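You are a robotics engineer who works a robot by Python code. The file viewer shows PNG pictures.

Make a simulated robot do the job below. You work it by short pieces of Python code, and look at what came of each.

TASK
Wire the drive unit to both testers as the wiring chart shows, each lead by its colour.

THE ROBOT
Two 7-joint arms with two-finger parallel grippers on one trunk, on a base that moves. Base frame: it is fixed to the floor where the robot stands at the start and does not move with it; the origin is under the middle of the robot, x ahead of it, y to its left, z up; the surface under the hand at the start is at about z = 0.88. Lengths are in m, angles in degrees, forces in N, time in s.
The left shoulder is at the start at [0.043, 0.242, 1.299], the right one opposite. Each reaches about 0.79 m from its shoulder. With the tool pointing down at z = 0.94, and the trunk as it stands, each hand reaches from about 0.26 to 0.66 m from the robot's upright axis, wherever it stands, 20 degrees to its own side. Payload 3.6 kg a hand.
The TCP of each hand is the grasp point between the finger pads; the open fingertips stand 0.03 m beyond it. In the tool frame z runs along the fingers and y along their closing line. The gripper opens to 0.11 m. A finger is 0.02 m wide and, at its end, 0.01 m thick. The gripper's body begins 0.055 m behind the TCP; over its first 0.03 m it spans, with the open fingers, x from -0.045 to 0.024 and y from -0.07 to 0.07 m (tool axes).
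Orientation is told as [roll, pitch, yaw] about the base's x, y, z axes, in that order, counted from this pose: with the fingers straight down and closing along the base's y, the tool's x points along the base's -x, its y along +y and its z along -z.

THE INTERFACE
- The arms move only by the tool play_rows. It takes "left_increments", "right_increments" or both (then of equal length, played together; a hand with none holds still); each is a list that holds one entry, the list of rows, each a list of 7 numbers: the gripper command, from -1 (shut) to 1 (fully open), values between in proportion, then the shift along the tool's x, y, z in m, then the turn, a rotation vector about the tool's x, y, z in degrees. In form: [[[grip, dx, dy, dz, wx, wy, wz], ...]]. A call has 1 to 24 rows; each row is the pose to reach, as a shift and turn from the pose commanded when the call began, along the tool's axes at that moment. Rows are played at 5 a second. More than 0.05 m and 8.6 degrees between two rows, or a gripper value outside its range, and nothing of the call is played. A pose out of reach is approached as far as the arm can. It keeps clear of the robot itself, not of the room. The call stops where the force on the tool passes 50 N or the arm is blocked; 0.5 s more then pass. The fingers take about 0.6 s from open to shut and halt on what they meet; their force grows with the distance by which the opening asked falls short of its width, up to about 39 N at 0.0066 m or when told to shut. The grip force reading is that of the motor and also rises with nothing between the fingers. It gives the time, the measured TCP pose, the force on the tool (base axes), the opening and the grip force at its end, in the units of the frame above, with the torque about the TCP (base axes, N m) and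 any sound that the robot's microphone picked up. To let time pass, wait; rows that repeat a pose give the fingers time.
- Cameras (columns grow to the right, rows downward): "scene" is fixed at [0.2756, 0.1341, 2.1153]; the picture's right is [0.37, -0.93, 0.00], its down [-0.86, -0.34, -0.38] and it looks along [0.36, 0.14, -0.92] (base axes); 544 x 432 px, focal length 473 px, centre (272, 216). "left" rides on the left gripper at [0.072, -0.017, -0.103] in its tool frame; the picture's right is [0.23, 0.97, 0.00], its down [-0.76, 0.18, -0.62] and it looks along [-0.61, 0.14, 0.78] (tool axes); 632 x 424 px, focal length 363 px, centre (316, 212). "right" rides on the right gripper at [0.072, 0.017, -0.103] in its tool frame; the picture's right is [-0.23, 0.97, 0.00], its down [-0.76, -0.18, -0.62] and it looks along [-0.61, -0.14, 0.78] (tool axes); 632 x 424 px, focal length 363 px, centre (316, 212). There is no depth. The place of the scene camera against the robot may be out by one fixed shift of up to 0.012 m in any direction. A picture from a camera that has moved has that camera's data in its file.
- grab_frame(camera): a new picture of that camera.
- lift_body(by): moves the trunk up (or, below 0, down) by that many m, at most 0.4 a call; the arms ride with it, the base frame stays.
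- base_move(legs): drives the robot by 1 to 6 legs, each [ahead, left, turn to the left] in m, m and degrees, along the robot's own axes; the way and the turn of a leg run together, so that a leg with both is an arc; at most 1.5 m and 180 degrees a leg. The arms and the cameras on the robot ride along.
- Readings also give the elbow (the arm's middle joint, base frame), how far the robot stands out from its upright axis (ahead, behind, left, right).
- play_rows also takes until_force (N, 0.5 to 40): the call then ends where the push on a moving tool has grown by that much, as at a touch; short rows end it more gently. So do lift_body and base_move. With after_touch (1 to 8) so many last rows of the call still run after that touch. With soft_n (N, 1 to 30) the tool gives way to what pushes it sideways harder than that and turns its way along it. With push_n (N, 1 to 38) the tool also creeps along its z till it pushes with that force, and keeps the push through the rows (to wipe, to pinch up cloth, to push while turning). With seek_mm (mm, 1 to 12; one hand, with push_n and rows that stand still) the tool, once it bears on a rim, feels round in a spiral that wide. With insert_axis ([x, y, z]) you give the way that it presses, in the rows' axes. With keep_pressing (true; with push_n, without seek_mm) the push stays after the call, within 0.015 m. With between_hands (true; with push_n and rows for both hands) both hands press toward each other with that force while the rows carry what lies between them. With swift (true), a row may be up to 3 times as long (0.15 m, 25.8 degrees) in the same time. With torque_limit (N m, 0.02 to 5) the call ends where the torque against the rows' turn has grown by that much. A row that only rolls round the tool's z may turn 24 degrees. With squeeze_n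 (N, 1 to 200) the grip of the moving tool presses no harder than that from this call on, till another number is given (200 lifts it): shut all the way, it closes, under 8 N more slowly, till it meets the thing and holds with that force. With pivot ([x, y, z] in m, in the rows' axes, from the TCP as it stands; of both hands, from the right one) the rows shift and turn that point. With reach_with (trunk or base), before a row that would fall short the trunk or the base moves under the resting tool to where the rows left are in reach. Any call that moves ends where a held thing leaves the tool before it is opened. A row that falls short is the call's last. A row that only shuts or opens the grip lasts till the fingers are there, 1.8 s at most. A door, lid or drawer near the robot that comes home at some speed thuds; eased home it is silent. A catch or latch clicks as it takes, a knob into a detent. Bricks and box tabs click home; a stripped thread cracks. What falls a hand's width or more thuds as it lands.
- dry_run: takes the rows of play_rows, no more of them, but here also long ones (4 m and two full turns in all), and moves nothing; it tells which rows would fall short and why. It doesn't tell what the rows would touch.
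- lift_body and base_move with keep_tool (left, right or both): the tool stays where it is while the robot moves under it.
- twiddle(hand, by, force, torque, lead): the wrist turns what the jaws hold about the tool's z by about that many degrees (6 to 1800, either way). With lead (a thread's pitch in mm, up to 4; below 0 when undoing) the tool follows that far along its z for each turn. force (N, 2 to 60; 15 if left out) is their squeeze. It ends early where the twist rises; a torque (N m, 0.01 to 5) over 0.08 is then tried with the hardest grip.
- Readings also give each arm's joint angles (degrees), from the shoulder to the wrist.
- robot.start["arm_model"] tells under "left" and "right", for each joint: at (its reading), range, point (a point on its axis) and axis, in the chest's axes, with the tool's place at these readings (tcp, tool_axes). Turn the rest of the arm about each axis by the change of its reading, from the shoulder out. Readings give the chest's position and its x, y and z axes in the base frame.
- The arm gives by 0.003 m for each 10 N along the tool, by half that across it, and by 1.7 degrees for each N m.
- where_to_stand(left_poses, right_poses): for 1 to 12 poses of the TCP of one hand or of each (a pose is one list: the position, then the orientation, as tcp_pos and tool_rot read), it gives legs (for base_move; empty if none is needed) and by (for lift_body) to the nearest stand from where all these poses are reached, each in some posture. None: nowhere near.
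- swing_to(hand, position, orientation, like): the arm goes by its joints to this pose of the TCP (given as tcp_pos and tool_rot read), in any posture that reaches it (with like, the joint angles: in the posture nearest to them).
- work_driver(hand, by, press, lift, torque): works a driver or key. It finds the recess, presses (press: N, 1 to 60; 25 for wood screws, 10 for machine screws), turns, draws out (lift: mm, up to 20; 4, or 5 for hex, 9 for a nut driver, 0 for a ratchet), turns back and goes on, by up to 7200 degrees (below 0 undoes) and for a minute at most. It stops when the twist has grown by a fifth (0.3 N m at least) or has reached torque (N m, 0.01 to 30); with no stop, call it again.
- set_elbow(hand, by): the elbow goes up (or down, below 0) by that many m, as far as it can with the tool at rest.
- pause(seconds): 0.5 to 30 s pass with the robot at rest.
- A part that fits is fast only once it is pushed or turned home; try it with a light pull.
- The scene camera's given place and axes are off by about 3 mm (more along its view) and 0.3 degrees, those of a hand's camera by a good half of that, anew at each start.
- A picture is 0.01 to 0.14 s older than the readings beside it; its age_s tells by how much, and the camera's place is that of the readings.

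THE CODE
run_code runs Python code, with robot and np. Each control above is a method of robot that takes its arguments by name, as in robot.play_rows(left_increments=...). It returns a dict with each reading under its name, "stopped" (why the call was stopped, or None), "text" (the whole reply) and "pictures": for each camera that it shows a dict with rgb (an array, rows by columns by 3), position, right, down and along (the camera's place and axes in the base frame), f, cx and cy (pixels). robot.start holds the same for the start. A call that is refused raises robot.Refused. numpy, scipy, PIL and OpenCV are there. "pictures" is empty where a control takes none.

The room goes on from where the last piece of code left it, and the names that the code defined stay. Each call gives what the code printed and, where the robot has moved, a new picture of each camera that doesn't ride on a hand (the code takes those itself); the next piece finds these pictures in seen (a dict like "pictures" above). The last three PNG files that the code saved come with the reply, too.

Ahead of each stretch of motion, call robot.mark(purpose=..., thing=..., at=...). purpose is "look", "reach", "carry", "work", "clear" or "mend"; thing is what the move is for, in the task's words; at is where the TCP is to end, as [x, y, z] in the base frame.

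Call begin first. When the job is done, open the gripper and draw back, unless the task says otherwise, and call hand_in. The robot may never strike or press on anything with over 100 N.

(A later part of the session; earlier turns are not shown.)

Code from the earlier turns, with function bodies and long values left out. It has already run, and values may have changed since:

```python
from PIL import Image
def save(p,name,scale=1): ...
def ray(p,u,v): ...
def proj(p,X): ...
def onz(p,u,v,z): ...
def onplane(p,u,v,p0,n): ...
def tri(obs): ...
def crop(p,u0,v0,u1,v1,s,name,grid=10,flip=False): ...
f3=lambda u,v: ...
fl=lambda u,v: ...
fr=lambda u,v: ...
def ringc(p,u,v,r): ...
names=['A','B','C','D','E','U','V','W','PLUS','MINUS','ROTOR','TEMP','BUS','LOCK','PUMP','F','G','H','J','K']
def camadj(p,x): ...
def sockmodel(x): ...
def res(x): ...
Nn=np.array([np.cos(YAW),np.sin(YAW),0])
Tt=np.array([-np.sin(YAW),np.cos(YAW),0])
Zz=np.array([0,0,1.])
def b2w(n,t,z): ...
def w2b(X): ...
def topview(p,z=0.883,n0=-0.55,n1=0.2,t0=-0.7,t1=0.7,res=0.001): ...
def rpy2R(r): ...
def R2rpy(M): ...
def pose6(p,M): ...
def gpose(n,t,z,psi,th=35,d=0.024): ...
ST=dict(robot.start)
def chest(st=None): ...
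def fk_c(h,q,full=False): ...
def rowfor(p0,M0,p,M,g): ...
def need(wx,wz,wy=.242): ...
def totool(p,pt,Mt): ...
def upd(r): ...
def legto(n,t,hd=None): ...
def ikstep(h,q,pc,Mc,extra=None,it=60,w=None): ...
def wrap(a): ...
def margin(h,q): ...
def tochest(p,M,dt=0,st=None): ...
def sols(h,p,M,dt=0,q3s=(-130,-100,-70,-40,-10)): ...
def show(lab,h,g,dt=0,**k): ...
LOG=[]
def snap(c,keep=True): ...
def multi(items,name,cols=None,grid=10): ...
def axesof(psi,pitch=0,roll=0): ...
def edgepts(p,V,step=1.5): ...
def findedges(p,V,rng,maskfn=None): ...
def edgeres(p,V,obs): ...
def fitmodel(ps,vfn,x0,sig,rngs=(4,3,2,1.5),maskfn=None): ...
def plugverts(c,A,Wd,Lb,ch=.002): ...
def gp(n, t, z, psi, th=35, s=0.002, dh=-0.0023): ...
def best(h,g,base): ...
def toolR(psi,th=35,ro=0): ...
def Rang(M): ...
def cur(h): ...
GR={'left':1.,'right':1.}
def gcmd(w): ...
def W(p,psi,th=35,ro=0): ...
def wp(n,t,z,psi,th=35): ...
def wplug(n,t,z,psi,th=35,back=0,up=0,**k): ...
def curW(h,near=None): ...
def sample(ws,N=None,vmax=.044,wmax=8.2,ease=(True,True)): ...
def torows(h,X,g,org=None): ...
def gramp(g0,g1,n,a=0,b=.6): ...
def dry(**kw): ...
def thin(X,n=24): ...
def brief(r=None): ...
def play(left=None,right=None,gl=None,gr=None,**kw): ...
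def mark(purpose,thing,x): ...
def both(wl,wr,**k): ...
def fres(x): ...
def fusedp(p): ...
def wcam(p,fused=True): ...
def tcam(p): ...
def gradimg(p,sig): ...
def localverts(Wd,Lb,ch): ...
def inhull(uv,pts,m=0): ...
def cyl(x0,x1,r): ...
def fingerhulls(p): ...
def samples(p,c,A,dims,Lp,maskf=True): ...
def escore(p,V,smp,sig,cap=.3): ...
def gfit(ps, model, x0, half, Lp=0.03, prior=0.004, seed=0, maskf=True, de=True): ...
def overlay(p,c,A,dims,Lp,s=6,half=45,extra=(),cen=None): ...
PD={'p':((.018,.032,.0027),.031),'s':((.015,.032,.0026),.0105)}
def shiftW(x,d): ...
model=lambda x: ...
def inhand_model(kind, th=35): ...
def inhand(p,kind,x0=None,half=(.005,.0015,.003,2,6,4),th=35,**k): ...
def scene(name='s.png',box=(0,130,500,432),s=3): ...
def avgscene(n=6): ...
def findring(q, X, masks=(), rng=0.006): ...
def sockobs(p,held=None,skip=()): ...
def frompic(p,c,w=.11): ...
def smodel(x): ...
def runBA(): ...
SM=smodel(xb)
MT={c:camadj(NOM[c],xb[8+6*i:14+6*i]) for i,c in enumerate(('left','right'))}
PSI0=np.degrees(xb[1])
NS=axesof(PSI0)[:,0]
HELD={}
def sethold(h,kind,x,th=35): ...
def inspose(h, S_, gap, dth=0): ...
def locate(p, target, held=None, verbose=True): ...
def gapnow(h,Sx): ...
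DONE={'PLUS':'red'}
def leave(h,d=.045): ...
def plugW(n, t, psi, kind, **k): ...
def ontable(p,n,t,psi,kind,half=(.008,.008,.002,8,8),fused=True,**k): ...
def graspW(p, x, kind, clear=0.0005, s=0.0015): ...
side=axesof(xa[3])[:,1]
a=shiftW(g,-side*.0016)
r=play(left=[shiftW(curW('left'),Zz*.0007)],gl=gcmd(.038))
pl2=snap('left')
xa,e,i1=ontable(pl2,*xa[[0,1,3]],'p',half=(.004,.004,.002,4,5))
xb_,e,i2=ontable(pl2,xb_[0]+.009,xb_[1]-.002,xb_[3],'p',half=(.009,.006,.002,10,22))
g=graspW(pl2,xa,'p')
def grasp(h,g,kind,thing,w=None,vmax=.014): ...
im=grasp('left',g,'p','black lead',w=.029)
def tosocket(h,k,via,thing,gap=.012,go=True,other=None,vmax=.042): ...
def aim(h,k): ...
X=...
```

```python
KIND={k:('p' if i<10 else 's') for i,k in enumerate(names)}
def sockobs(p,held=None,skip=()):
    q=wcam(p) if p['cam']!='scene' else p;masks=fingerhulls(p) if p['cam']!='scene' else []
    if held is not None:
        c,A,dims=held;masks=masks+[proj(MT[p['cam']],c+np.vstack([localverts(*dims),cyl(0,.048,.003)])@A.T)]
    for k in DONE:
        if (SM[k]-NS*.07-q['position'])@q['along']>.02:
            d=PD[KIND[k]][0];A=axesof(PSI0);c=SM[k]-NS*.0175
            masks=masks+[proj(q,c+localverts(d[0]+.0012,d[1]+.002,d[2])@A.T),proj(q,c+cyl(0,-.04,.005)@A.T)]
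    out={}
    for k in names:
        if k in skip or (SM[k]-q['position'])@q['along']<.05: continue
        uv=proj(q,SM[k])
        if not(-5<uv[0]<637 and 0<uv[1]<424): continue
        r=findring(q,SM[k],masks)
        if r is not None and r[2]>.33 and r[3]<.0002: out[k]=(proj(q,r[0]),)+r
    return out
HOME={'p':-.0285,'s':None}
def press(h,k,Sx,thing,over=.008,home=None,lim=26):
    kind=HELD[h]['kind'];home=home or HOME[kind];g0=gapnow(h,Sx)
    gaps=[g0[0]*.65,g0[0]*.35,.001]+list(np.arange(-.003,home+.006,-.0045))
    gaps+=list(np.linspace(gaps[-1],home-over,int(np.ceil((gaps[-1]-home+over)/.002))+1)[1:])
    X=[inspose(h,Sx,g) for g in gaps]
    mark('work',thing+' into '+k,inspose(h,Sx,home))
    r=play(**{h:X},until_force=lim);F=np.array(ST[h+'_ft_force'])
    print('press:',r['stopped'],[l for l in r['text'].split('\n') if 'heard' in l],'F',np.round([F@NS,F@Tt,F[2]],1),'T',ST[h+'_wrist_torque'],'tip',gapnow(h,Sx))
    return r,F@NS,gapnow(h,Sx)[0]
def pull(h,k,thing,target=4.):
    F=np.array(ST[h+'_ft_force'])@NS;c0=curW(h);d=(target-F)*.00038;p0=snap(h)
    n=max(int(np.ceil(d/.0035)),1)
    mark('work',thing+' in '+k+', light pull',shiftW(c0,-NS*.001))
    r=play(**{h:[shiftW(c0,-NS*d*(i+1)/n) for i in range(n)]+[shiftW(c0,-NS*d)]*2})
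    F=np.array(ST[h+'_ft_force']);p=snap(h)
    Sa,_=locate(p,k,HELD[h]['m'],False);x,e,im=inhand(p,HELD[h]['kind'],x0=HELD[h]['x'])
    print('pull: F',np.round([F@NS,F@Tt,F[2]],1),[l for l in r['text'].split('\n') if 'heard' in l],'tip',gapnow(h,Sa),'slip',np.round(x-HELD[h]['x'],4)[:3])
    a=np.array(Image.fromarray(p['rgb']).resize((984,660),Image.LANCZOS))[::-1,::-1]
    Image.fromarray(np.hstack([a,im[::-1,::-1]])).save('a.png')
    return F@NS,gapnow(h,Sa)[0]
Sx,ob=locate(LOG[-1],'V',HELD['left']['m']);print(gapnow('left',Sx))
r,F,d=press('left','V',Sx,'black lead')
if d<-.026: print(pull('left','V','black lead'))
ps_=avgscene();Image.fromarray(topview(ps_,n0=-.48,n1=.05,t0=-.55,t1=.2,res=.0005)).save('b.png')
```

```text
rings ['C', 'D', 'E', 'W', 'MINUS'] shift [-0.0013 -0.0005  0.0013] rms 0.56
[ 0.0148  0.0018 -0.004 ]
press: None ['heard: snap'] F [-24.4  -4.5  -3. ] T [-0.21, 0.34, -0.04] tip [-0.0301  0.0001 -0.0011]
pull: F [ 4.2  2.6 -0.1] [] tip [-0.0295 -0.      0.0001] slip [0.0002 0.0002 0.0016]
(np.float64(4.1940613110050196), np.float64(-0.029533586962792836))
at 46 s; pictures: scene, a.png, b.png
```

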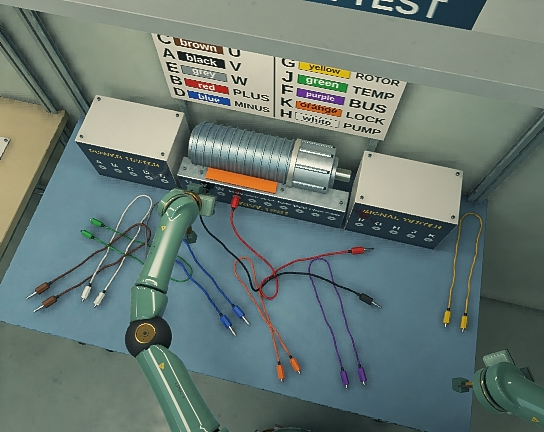

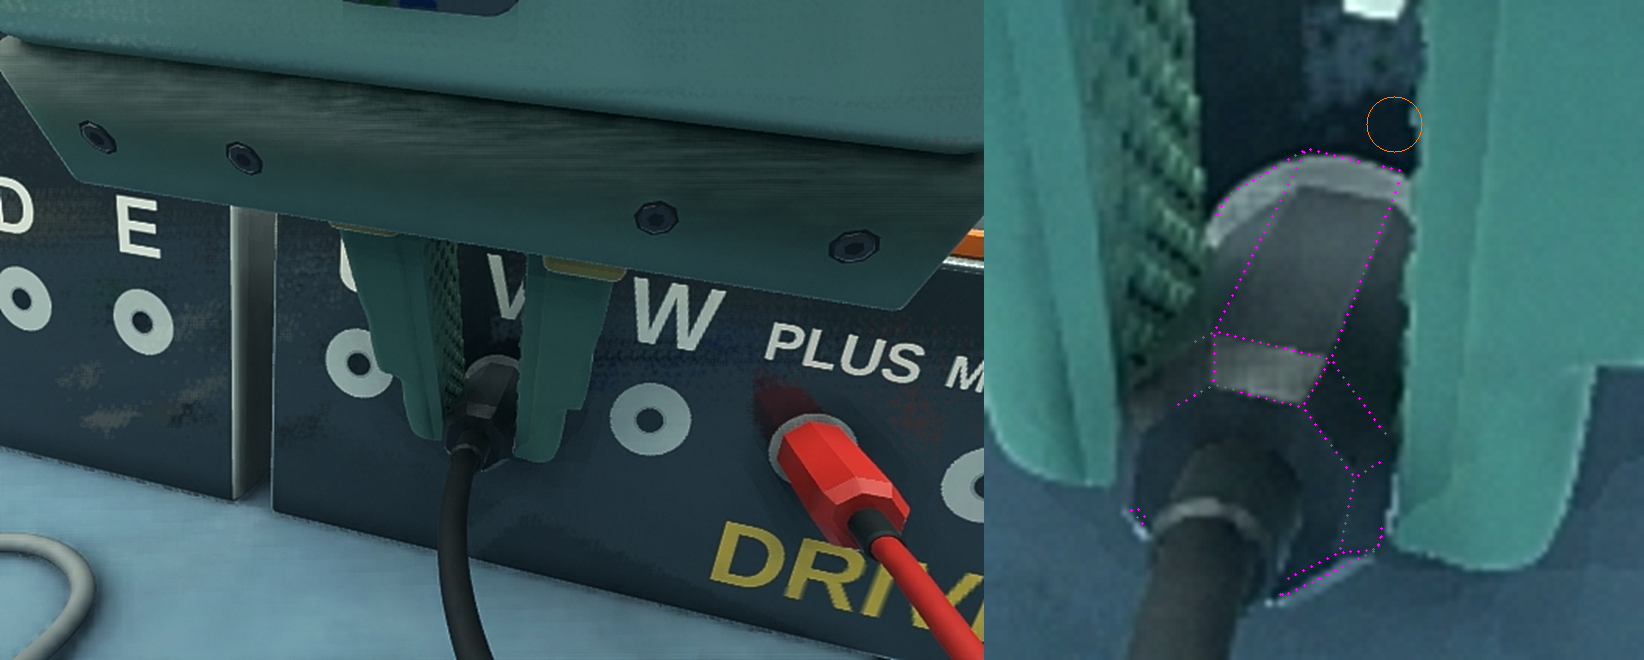

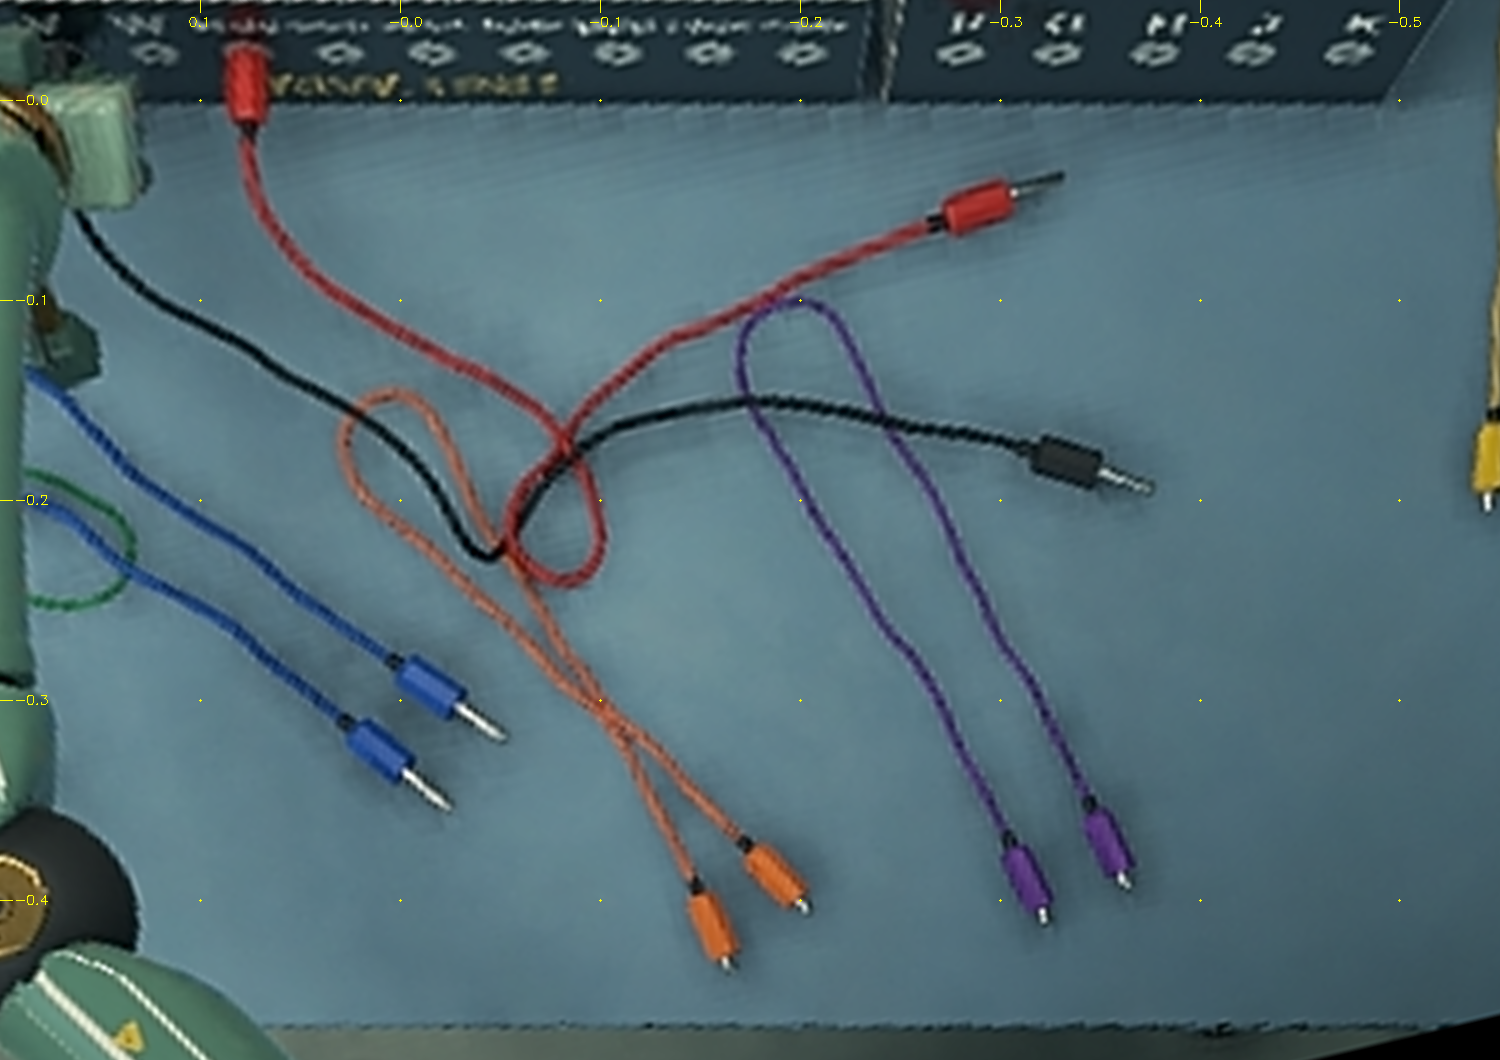

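```python
def release(h,k,colour):
    DONE[k]=colour;c0,c1,c2=leave(h)
    mark('clear',colour+' lead',c2)
    r=play(**{h:[c0],'g'+h[0]:gcmd(.031)});HELD.pop(h,None)
    return [curW(h),c1,c2]
def reach(h,ws,thing,w=.036,go=True,vmax=.044):
    X=sample(ws,vmax=vmax);t=dry(**{h:thin(X)});print(len(X),t)
    if 'every' not in t or not go: return False
    mark('reach',thing,X[-1]);G=gramp(GR[h],gcmd(w),len(X),.35,.7)
    for sl in ([slice(None)] if len(X)<=24 else [slice(0,len(X)//2),slice(len(X)//2,None)]):
        r=play(**{h:X[sl],'g'+h[0]:G[sl]})
        if r['stopped']: break
    brief(r);return not r['stopped']
def lookplug(h,n,t,psi,kind,half=(.01,.01,.002,10,8),**k):
    p=snap(h);x,e,im=ontable(p,n,t,psi,kind,half,**k);print('plug',x,e)
    a=np.array(Image.fromarray(p['rgb']).resize((984,660),Image.LANCZOS))[::-1,::-1]
    Image.fromarray(np.hstack([a,im[::-1,::-1]])).save('a.png');return p,x,e
ws=release('left','V','black')
pre=plugW(-.186,-.332,-108,'p',back=.04)
if reach('left',ws+[wp(-.13,-.08,1.05,-50),shiftW(pre,Zz*.04+Tt*.04+Nn*.01),pre],'black lead'):
    p,x,e=lookplug('left',-.186,-.332,-108,'p')
```

```text
19 every row is in reach
  > left joints allow a turn about the tool's z of: [170.0, -230.0]
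left tcp [-0.1722 -0.2971  0.9419] ang [-107.7   35.1    0.2] F [-0.5 -0.6  0.3] w 0.0358 gf 0.1 q [ 97  26 -87  75 142 -86 -40] elb [-0.35  0.    1.1 ]
right tcp [-0.3261 -0.6294  1.0688] ang [-60.   32.8  -0.2] F [-0.1  0.5 -0.5] w 0.04 gf 0.2 q [ 151   47 -122  134 -126  121  -86] elb [-0.48 -0.8   1.29]
t 50.6 base [-0.7367 -0.349 ] 8.0 chest z 1.1313
plug [  -0.185    -0.3324    0.888  -107.472    -4.9195] 0.5421396329463323
at 51 s; pictures: scene, a.png
```

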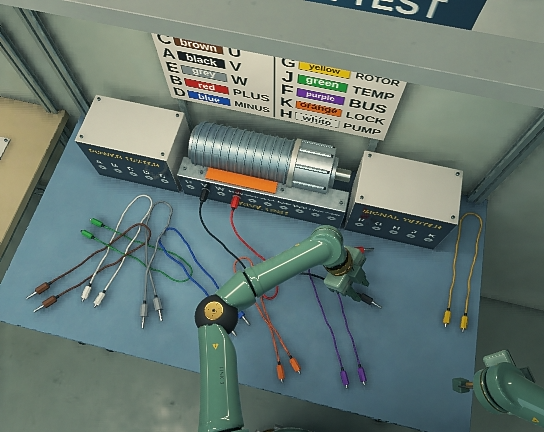

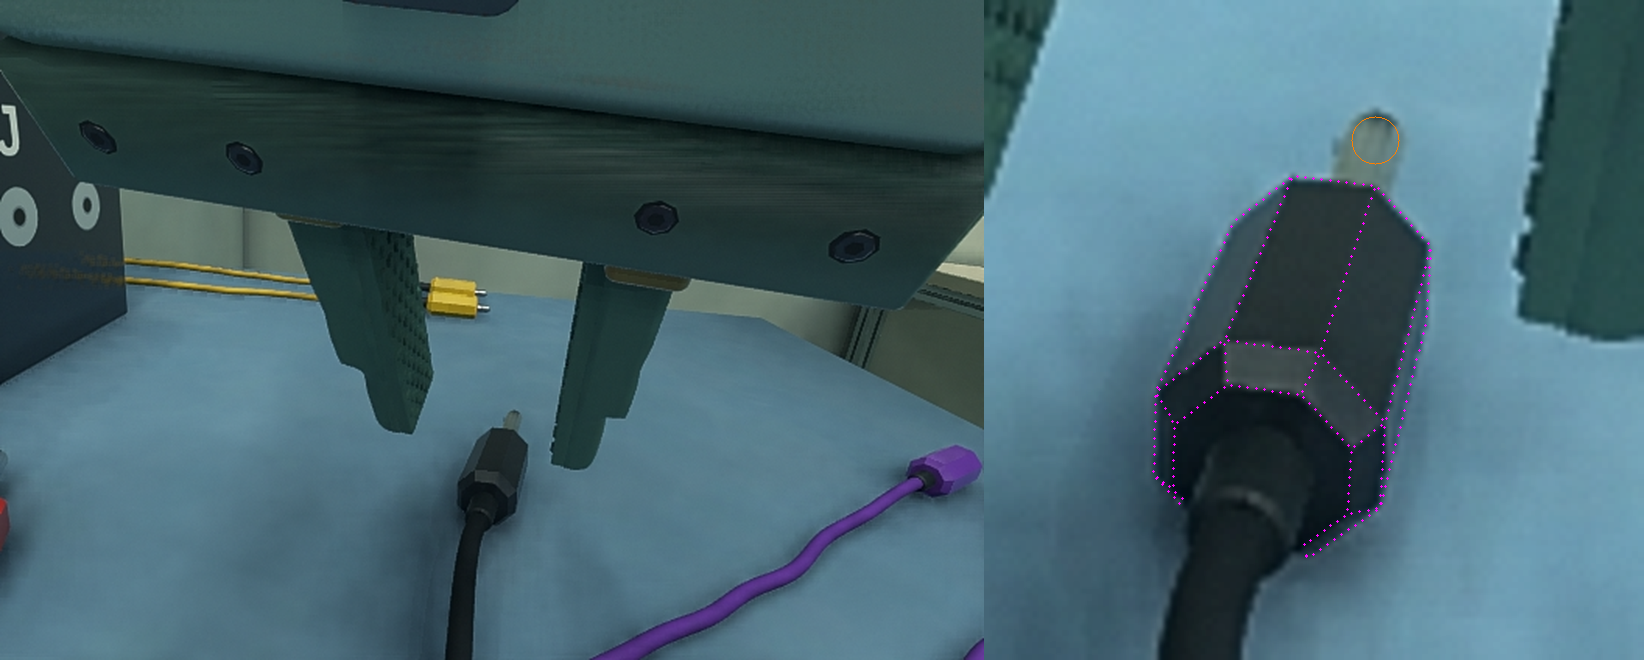

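```python
g=graspW(p,x,'p');im=grasp('left',g,'p','black lead')
def carry(h,ws,thing,vmax=.042,go=True):
    X=sample(ws,vmax=vmax);t=dry(**{h:thin(X)});print(len(X),t)
    if 'every' not in t or not go: return False
    mark('carry',thing,X[-1])
    for part in ([X] if len(X)<=24 else [X[:len(X)//2],X[len(X)//2:]]):
        r=play(**{h:part})
        if r['stopped']: break
    brief(r);return not r['stopped']
def drive(t,purpose,thing,h,n=-.735):
    x,y,hd=ST['robot x, y, heading'];d=b2w(n,t,0)-[x,y,0]
    mark(purpose,thing,cur(h)[0]+d);lg=legto(n,t)
    if abs(lg[2])<.6: 
        lg=legto(n,t,np.radians(hd))
    r=upd(robot.base_move(legs=[lg]));brief(r);return r
def top(name='b.png',n0=-.48,n1=.08,t0=-.65,t1=.65,res=.00075):
    p=avgscene();Image.fromarray(topview(p,n0=n0,n1=n1,t0=t0,t1=t1,res=res)).save(name);return p
if im is not None and .0155<ST['left_gripper_width']<.018:
    c0=curW('left')
    if carry('left',[c0,shiftW(c0,Zz*.05+Tt*.012),wplug(-.22,-.25,1.02,-70),wplug(-.25,-.16,1.07,-20)],'black lead'):
        drive(-.07,'carry','black lead','left')
ps_=top()
```

```text
down: F [-1.1  0.8 -0.6] z 0.9129 None
  > left joints allow a turn about the tool's z of: [150.0, -230.0]
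left tcp [-0.1787 -0.3175  0.9133] ang [-107.7   34.8    0. ] F [0.7 0.3 1.7] w 0.0169 gf 39.0 q [ 94  24 -88  74 138 -82 -40] elb [-0.35 -0.01  1.09]
right tcp [-0.3261 -0.6292  1.0687] ang [-60.1  32.8  -0.3] F [ 0.4 -0.7  0.2] w 0.04 gf 0.0 q [ 151   47 -122  134 -126  121  -86] elb [-0.48 -0.8   1.29]
t 52.7 base [-0.7367 -0.349 ] 8.0 chest z 1.1314
in hand [ 0.0001  0.0001  0.001   0.1682 -0.5029 -4.0608] 0.4689717915236785
14 every row is in reach
  > left joints allow a turn about the tool's z of: [260.0, -100.0]
left tcp [-0.2665 -0.1529  1.0901] ang [-20.1  35.4  -0.2] F [-0.6  0.5 -0.7] w 0.0169 gf 38.9 q [ 137   60 -104  132  110  -82   78] elb [-0.49  0.14  1.23]
right tcp [-0.3265 -0.6285  1.0697] ang [-60.1  32.8  -0.2] F [-1.  -0.6 -0.3] w 0.04 gf 0.1 q [ 151   47 -122  134 -126  121  -86] elb [-0.48 -0.8   1.29]
t 55.9 base [-0.7367 -0.349 ] 8.0 chest z 1.1308
left tcp [-0.2656  0.126   1.0897] ang [-20.1  35.4  -0.1] F [ 0.4  0.1 -0.3] w 0.0169 gf 39.2 q [ 137   60 -104  132  110  -82   78] elb [-0.49  0.43  1.23]
right tcp [-0.3251 -0.35    1.0699] ang [-59.9  32.9  -0.1] F [ 0.   0.  -0.4] w 0.04 gf 0.1 q [ 151   47 -122  134 -126  121  -86] elb [-0.48 -0.53  1.29]
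t 58.1 base [-0.7357 -0.0708] 8.3 chest z 1.1307
at 58 s; pictures: scene, b.png
```

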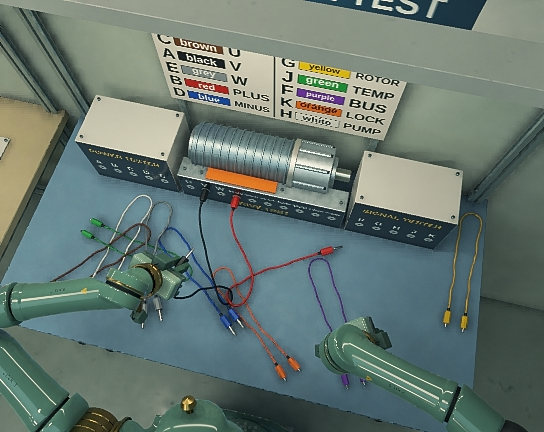

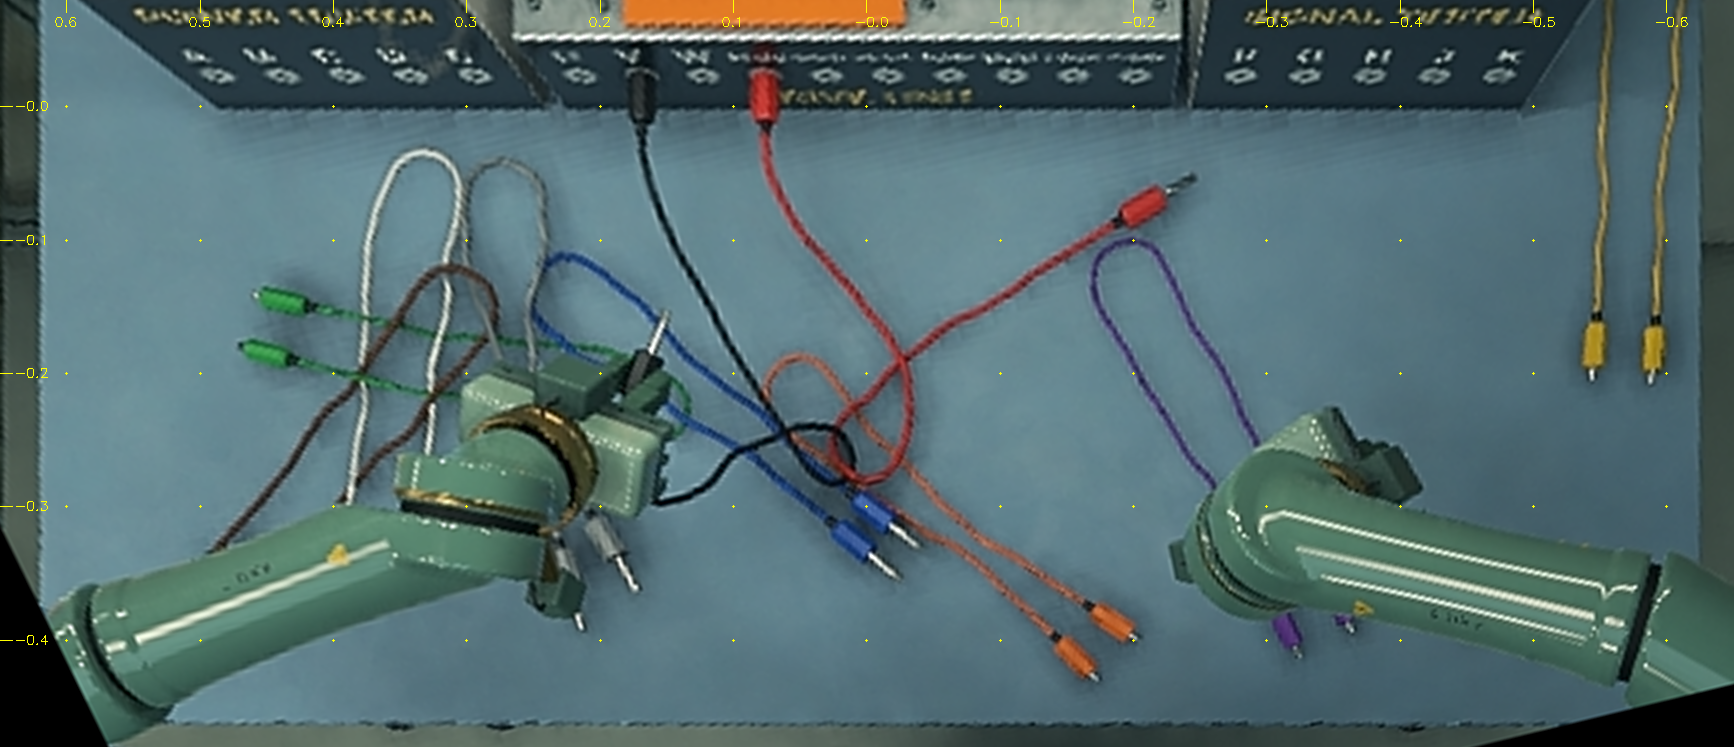

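```python
def scenefit(p,n,t,psi,kind):
    x,e,im=ontable(p,n,t,psi,kind,half=(.008,.008,.0005,10,1));print('scene fit',x,e);return x
xs=scenefit(ps_,-.076,-.207,-60,'p')
pre=plugW(xs[0],xs[1],xs[3],'p',back=.04)
c0=curW('right')
if reach('right',[c0,shiftW(pre,Zz*.05-Nn*.05-Tt*.02),pre],'red lead',w=.029):
    p,x,e=lookplug('right',xs[0],xs[1],xs[3],'p')
print(w2b(pre[:3]))
```

```text
scene fit [ -0.0789  -0.2066   0.889  -56.9628   0.2553] 0.7375254848327437
9 every row is in reach
  > right joints allow a turn about the tool's z of: [280.0, -80.0]
left tcp [-0.2658  0.127   1.0905] ang [-20.1  35.4  -0.2] F [-1.   0.6 -1.1] w 0.0169 gf 39.1 q [ 137   60 -104  132  110  -82   78] elb [-0.49  0.43  1.23]
right tcp [-0.1025 -0.1738  0.943 ] ang [-57.   35.1  -0.1] F [-0.2 -1.1 -0.1] w 0.0297 gf 0.1 q [ 116    1 -121   66 -127  103  -92] elb [-0.34 -0.29  1.19]
t 60.5 base [-0.7356 -0.0712] 8.3 chest z 1.1313
plug [ -0.0802  -0.2058   0.8883 -59.6229  -0.2795] 0.6971391111260176
[-0.1003 -0.1737  0.9439]
at 61 s; pictures: scene, a.png
```

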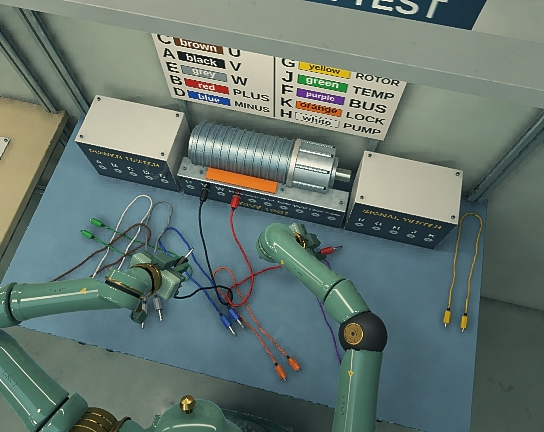

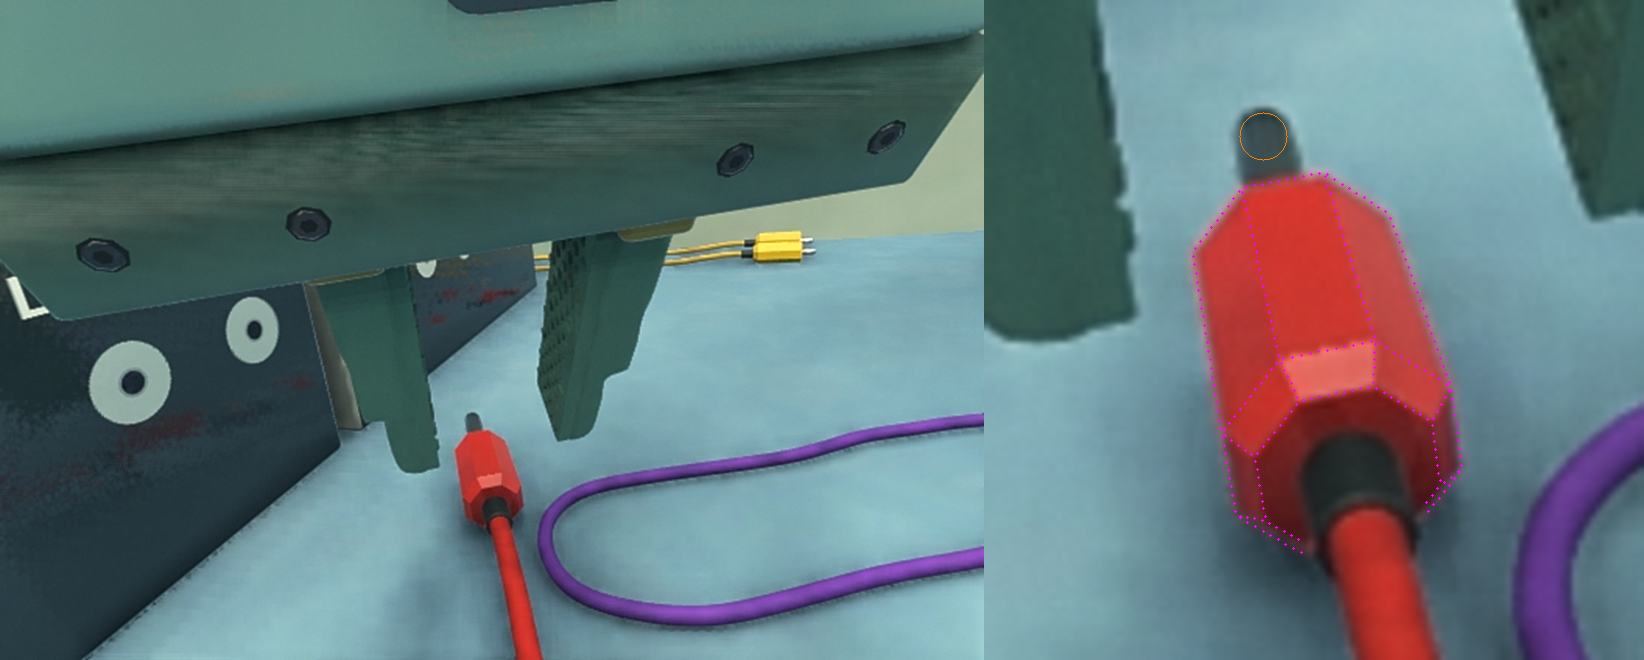

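```python
def rel(p,x,pts,z=.881):
    q=wcam(p);A=axesof(x[3]);c=b2w(*x[:3])
    return np.array([(onz(q,(984-u)*632/984,(660-v)*424/660,z)-c)@A[:,:2] for u,v in pts])
pp=rel(p,x,[(548,535),(557,510),(572,495),(600,483),(650,473)]);print(pp)
def grasp(h,g,kind,thing,w=None):
    mark('reach',thing,g)
    X=np.vstack([sample([curW(h,g[3]),shiftW(g,Zz*.0045)],vmax=.009,ease=(False,False)),[shiftW(g,Zz*z) for z in (.0025,.001,-.0005,-.002,-.0035,-.005)]])
    r=play(**{h:X,'g'+h[0]:GR[h] if w is None else gcmd(w)},until_force=2.5)
    F=np.array(ST[h+'_ft_force']);dz=ST[h+'_tcp_pos'][2]-g[2];print('down: F',F,'z',ST[h+'_tcp_pos'][2],'above aim %.4f'%dz,r['stopped'] and r['stopped'][:20])
    if dz>.003: brief(r);lookplug(h,*x[[0,1,3]],kind);return None
    r=play(**{h:[shiftW(curW(h),Zz*(.0002+.0002*max(F[2],0)))],'g'+h[0]:-1});brief(r)
    p=snap(h);xx,e,im=inhand(p,kind,x0=np.array([-.002,0,.0024 if kind=='p' else .001,0,0,0]));print('in hand',xx,e)
    xx[3]=0;xx[4]*=.5;sethold(h,kind,xx)
    a=np.array(Image.fromarray(p['rgb']).resize((984,660),Image.LANCZOS))[::-1,::-1]
    Image.fromarray(np.hstack([a,im[::-1,::-1]])).save('a.png');return im
near=[v for v in pp if -.012<v[0]<.002]
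if all(abs(v[1])>.0265 for v in near):
    g=graspW(p,x,'p',clear=0);im=grasp('right',g,'p','red lead',w=.026)
```

```text
[[-0.0239 -0.0135]
 [-0.0133 -0.0189]
 [-0.0072 -0.0253]
 [-0.0038 -0.0357]
 [-0.0038 -0.0527]]
at 61 s; pictures: none, as the robot has not moved
```

```python
g=shiftW(graspW(p,x,'p',clear=0,s=.0025),axesof(x[3])[:,1]*.001);im=grasp('right',g,'p','red lead',w=.0245)
```

```text
down: F [ 0.  -0.1  2.2] z 0.9096 above aim -0.0002 stopped in row 10 (r
  > right joints allow a turn about the tool's z of: [280.0, -80.0]
left tcp [-0.2656  0.1272  1.0905] ang [-20.1  35.4  -0.2] F [-0.4 -0.7 -0.3] w 0.0169 gf 39.0 q [ 137   60 -104  132  110  -82   78] elb [-0.49  0.43  1.23]
right tcp [-0.0851 -0.1931  0.9105] ang [-59.8  35.    0. ] F [ 0.2 -0.4 -1.3] w 0.0168 gf 39.7 q [ 111    1 -123   60 -127  100  -92] elb [-0.33 -0.29  1.16]
t 64.8 base [-0.7356 -0.0712] 8.3 chest z 1.1313
in hand [-0.0045  0.0002  0.0032 -0.3665 -1.2552  2.3716] 0.5928313729433796
at 65 s; pictures: scene, a.png
```

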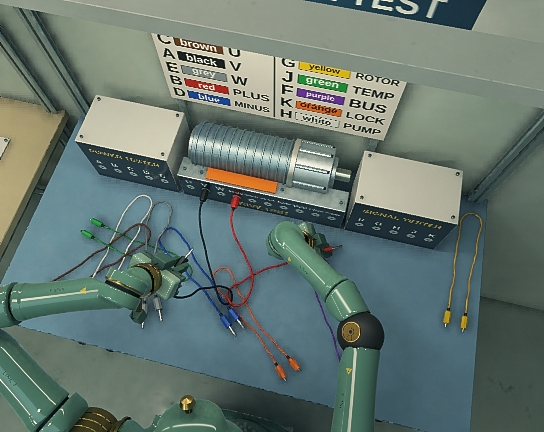

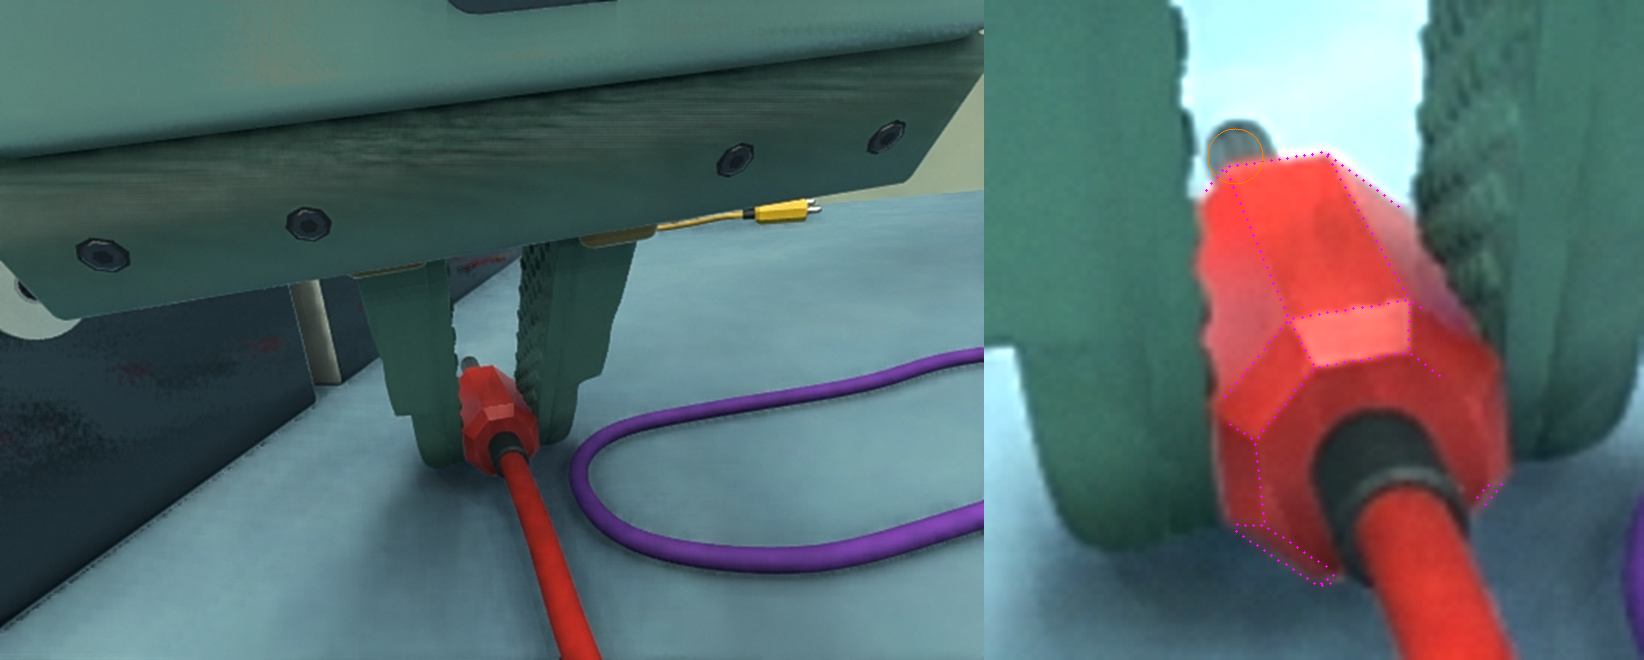

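```python
def play2(wl,wr,purpose,thing,gl=None,gr=None,go=True,vmax=.042,lead='left',**kw):
    XL,XR=both(wl,wr,vmax=vmax);t=dry(left=thin(XL),right=thin(XR));print(len(XL),t)
    if 'every' not in t or not go: return False
    n=len(XL);mark(purpose,thing,(XL if lead=='left' else XR)[-1])
    GL=gramp(GR['left'],GR['left'] if gl is None else gcmd(gl),n,.35,.7);GRr=gramp(GR['right'],GR['right'] if gr is None else gcmd(gr),n,.35,.7)
    for sl in ([slice(None)] if n<=24 else [slice(0,n//2),slice(n//2,None)]):
        r=play(left=XL[sl],right=XR[sl],gl=GL[sl],gr=GRr[sl],**kw)
        if r['stopped']: break
    brief(r);return not r['stopped']
c0=curW('right')
ok=play2([curW('left'),wplug(-.20,.14,1.19,0)],[c0,shiftW(c0,Zz*.06-Nn*.015+Tt*.01),wplug(-.2,-.15,1.19,0)],'carry','red lead and black lead',lead='right',vmax=.036)
ps_=scene()
```

```text
13 every row is in reach
  > left joints allow a turn about the tool's z of: [300.0, -90.0]
  > right joints allow a turn about the tool's z of: [340.0, -30.0]
left tcp [-0.2161  0.1396  1.212 ] ang [ 0.2 35.   0.2] F [-0.1  0.  -0.2] w 0.0169 gf 38.7 q [ 150   45 -105  108  128  -98   91] elb [-0.48  0.37  1.3 ]
right tcp [-0.2136 -0.1506  1.2141] ang [ 0.  35.1  0.2] F [ 0.2 -1.3 -0.7] w 0.0168 gf 38.6 q [ 148   25 -102  100 -111   98 -136] elb [-0.43 -0.42  1.34]
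t 67.7 base [-0.7356 -0.0712] 8.3 chest z 1.1326
at 68 s; pictures: scene, s.png
```

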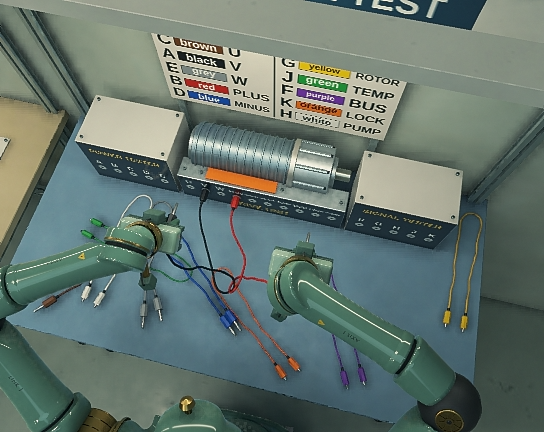

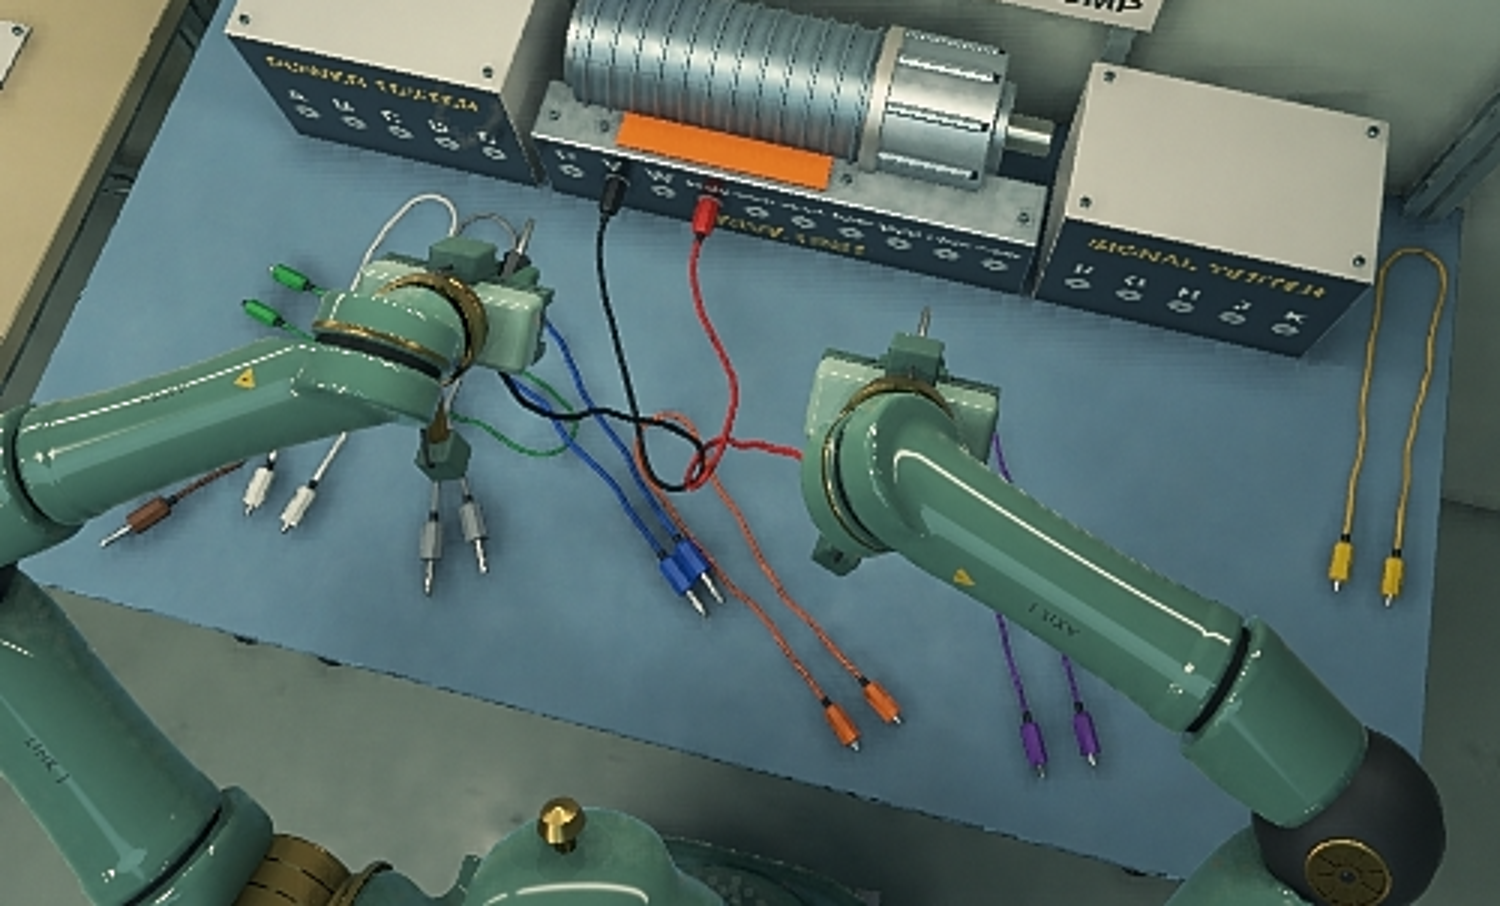

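```python
drive(.25,'carry','black lead to A','left')
ps_=scene()
X=tosocket('left','A',[curW('left'),wplug(-.15,.455,1.03,0)],'black lead',go=False)
```

```text
left tcp [-0.2138  0.4559  1.212 ] ang [ 0.1 35.   0.2] F [ 0.2 -1.  -1.4] w 0.0169 gf 38.5 q [ 150   45 -105  108  127  -98   91] elb [-0.48  0.69  1.3 ]
right tcp [-0.2114  0.1665  1.2145] ang [-0.1 35.1  0.2] F [ 0.3 -0.3 -0.6] w 0.0168 gf 38.9 q [ 148   25 -102  100 -111   98 -136] elb [-0.44 -0.1   1.34]
t 70.2 base [-0.7359  0.2484] 8.3 chest z 1.1325
9 every row is in reach
at 70 s; pictures: scene, s.png
```

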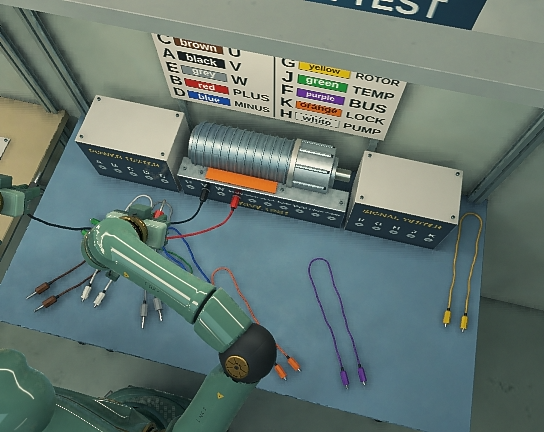

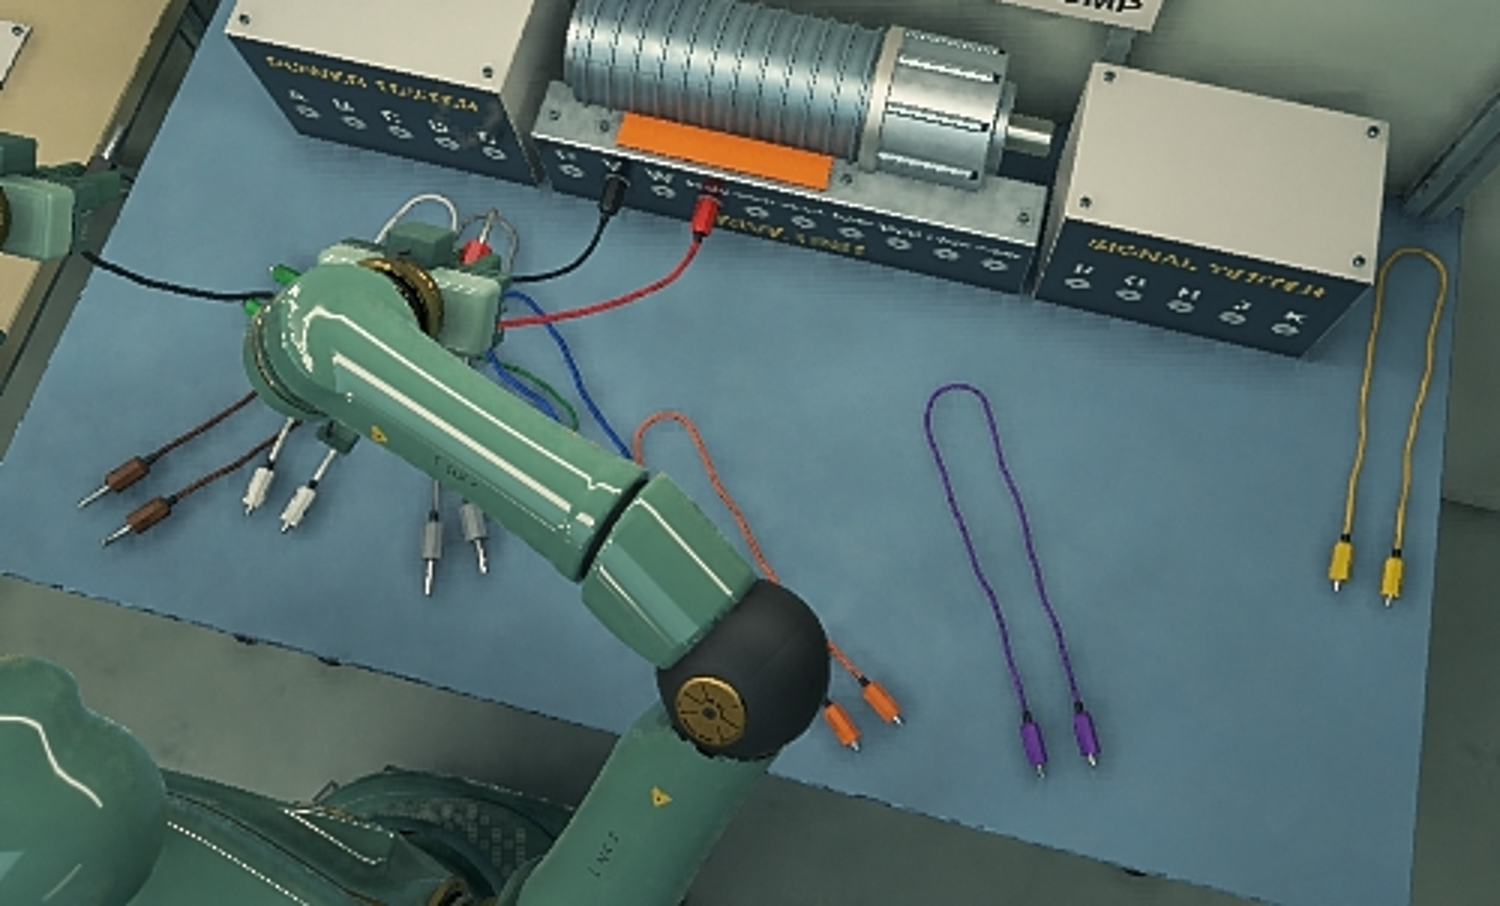

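```python
X=tosocket('left','A',[curW('left'),wplug(-.15,.455,1.03,0)],'black lead')
Sx=aim('left','A');ps_=scene()
```

```text
9 every row is in reach
  > left joints allow a turn about the tool's z of: [250.0, -90.0]
left tcp [-0.0773  0.4593  0.9622] ang [-0.2 35.1 -0.1] F [-1.1 -0.4  0.4] w 0.017 gf 39.0 q [ 114   38 -110   92   86  -68   82] elb [-0.39  0.66  1.17]
right tcp [-0.2123  0.1678  1.2137] ang [-0.1 35.1  0.1] F [-0.4 -0.5 -0.5] w 0.0167 gf 39.1 q [ 148   25 -102  100 -111   98 -136] elb [-0.44 -0.1   1.34]
t 72.9 base [-0.736  0.248] 8.3 chest z 1.1327
in hand [-0.0012 -0.      0.0015 -0.012  -0.6118 -3.0533] 0.47651521179949313
rings ['B', 'C', 'D'] shift [ 0.0001 -0.0011  0.0002] rms 0.18
tip offset [ 0.0131  0.0022 -0.0017]
at 73 s; pictures: scene, a.png, s.png
```

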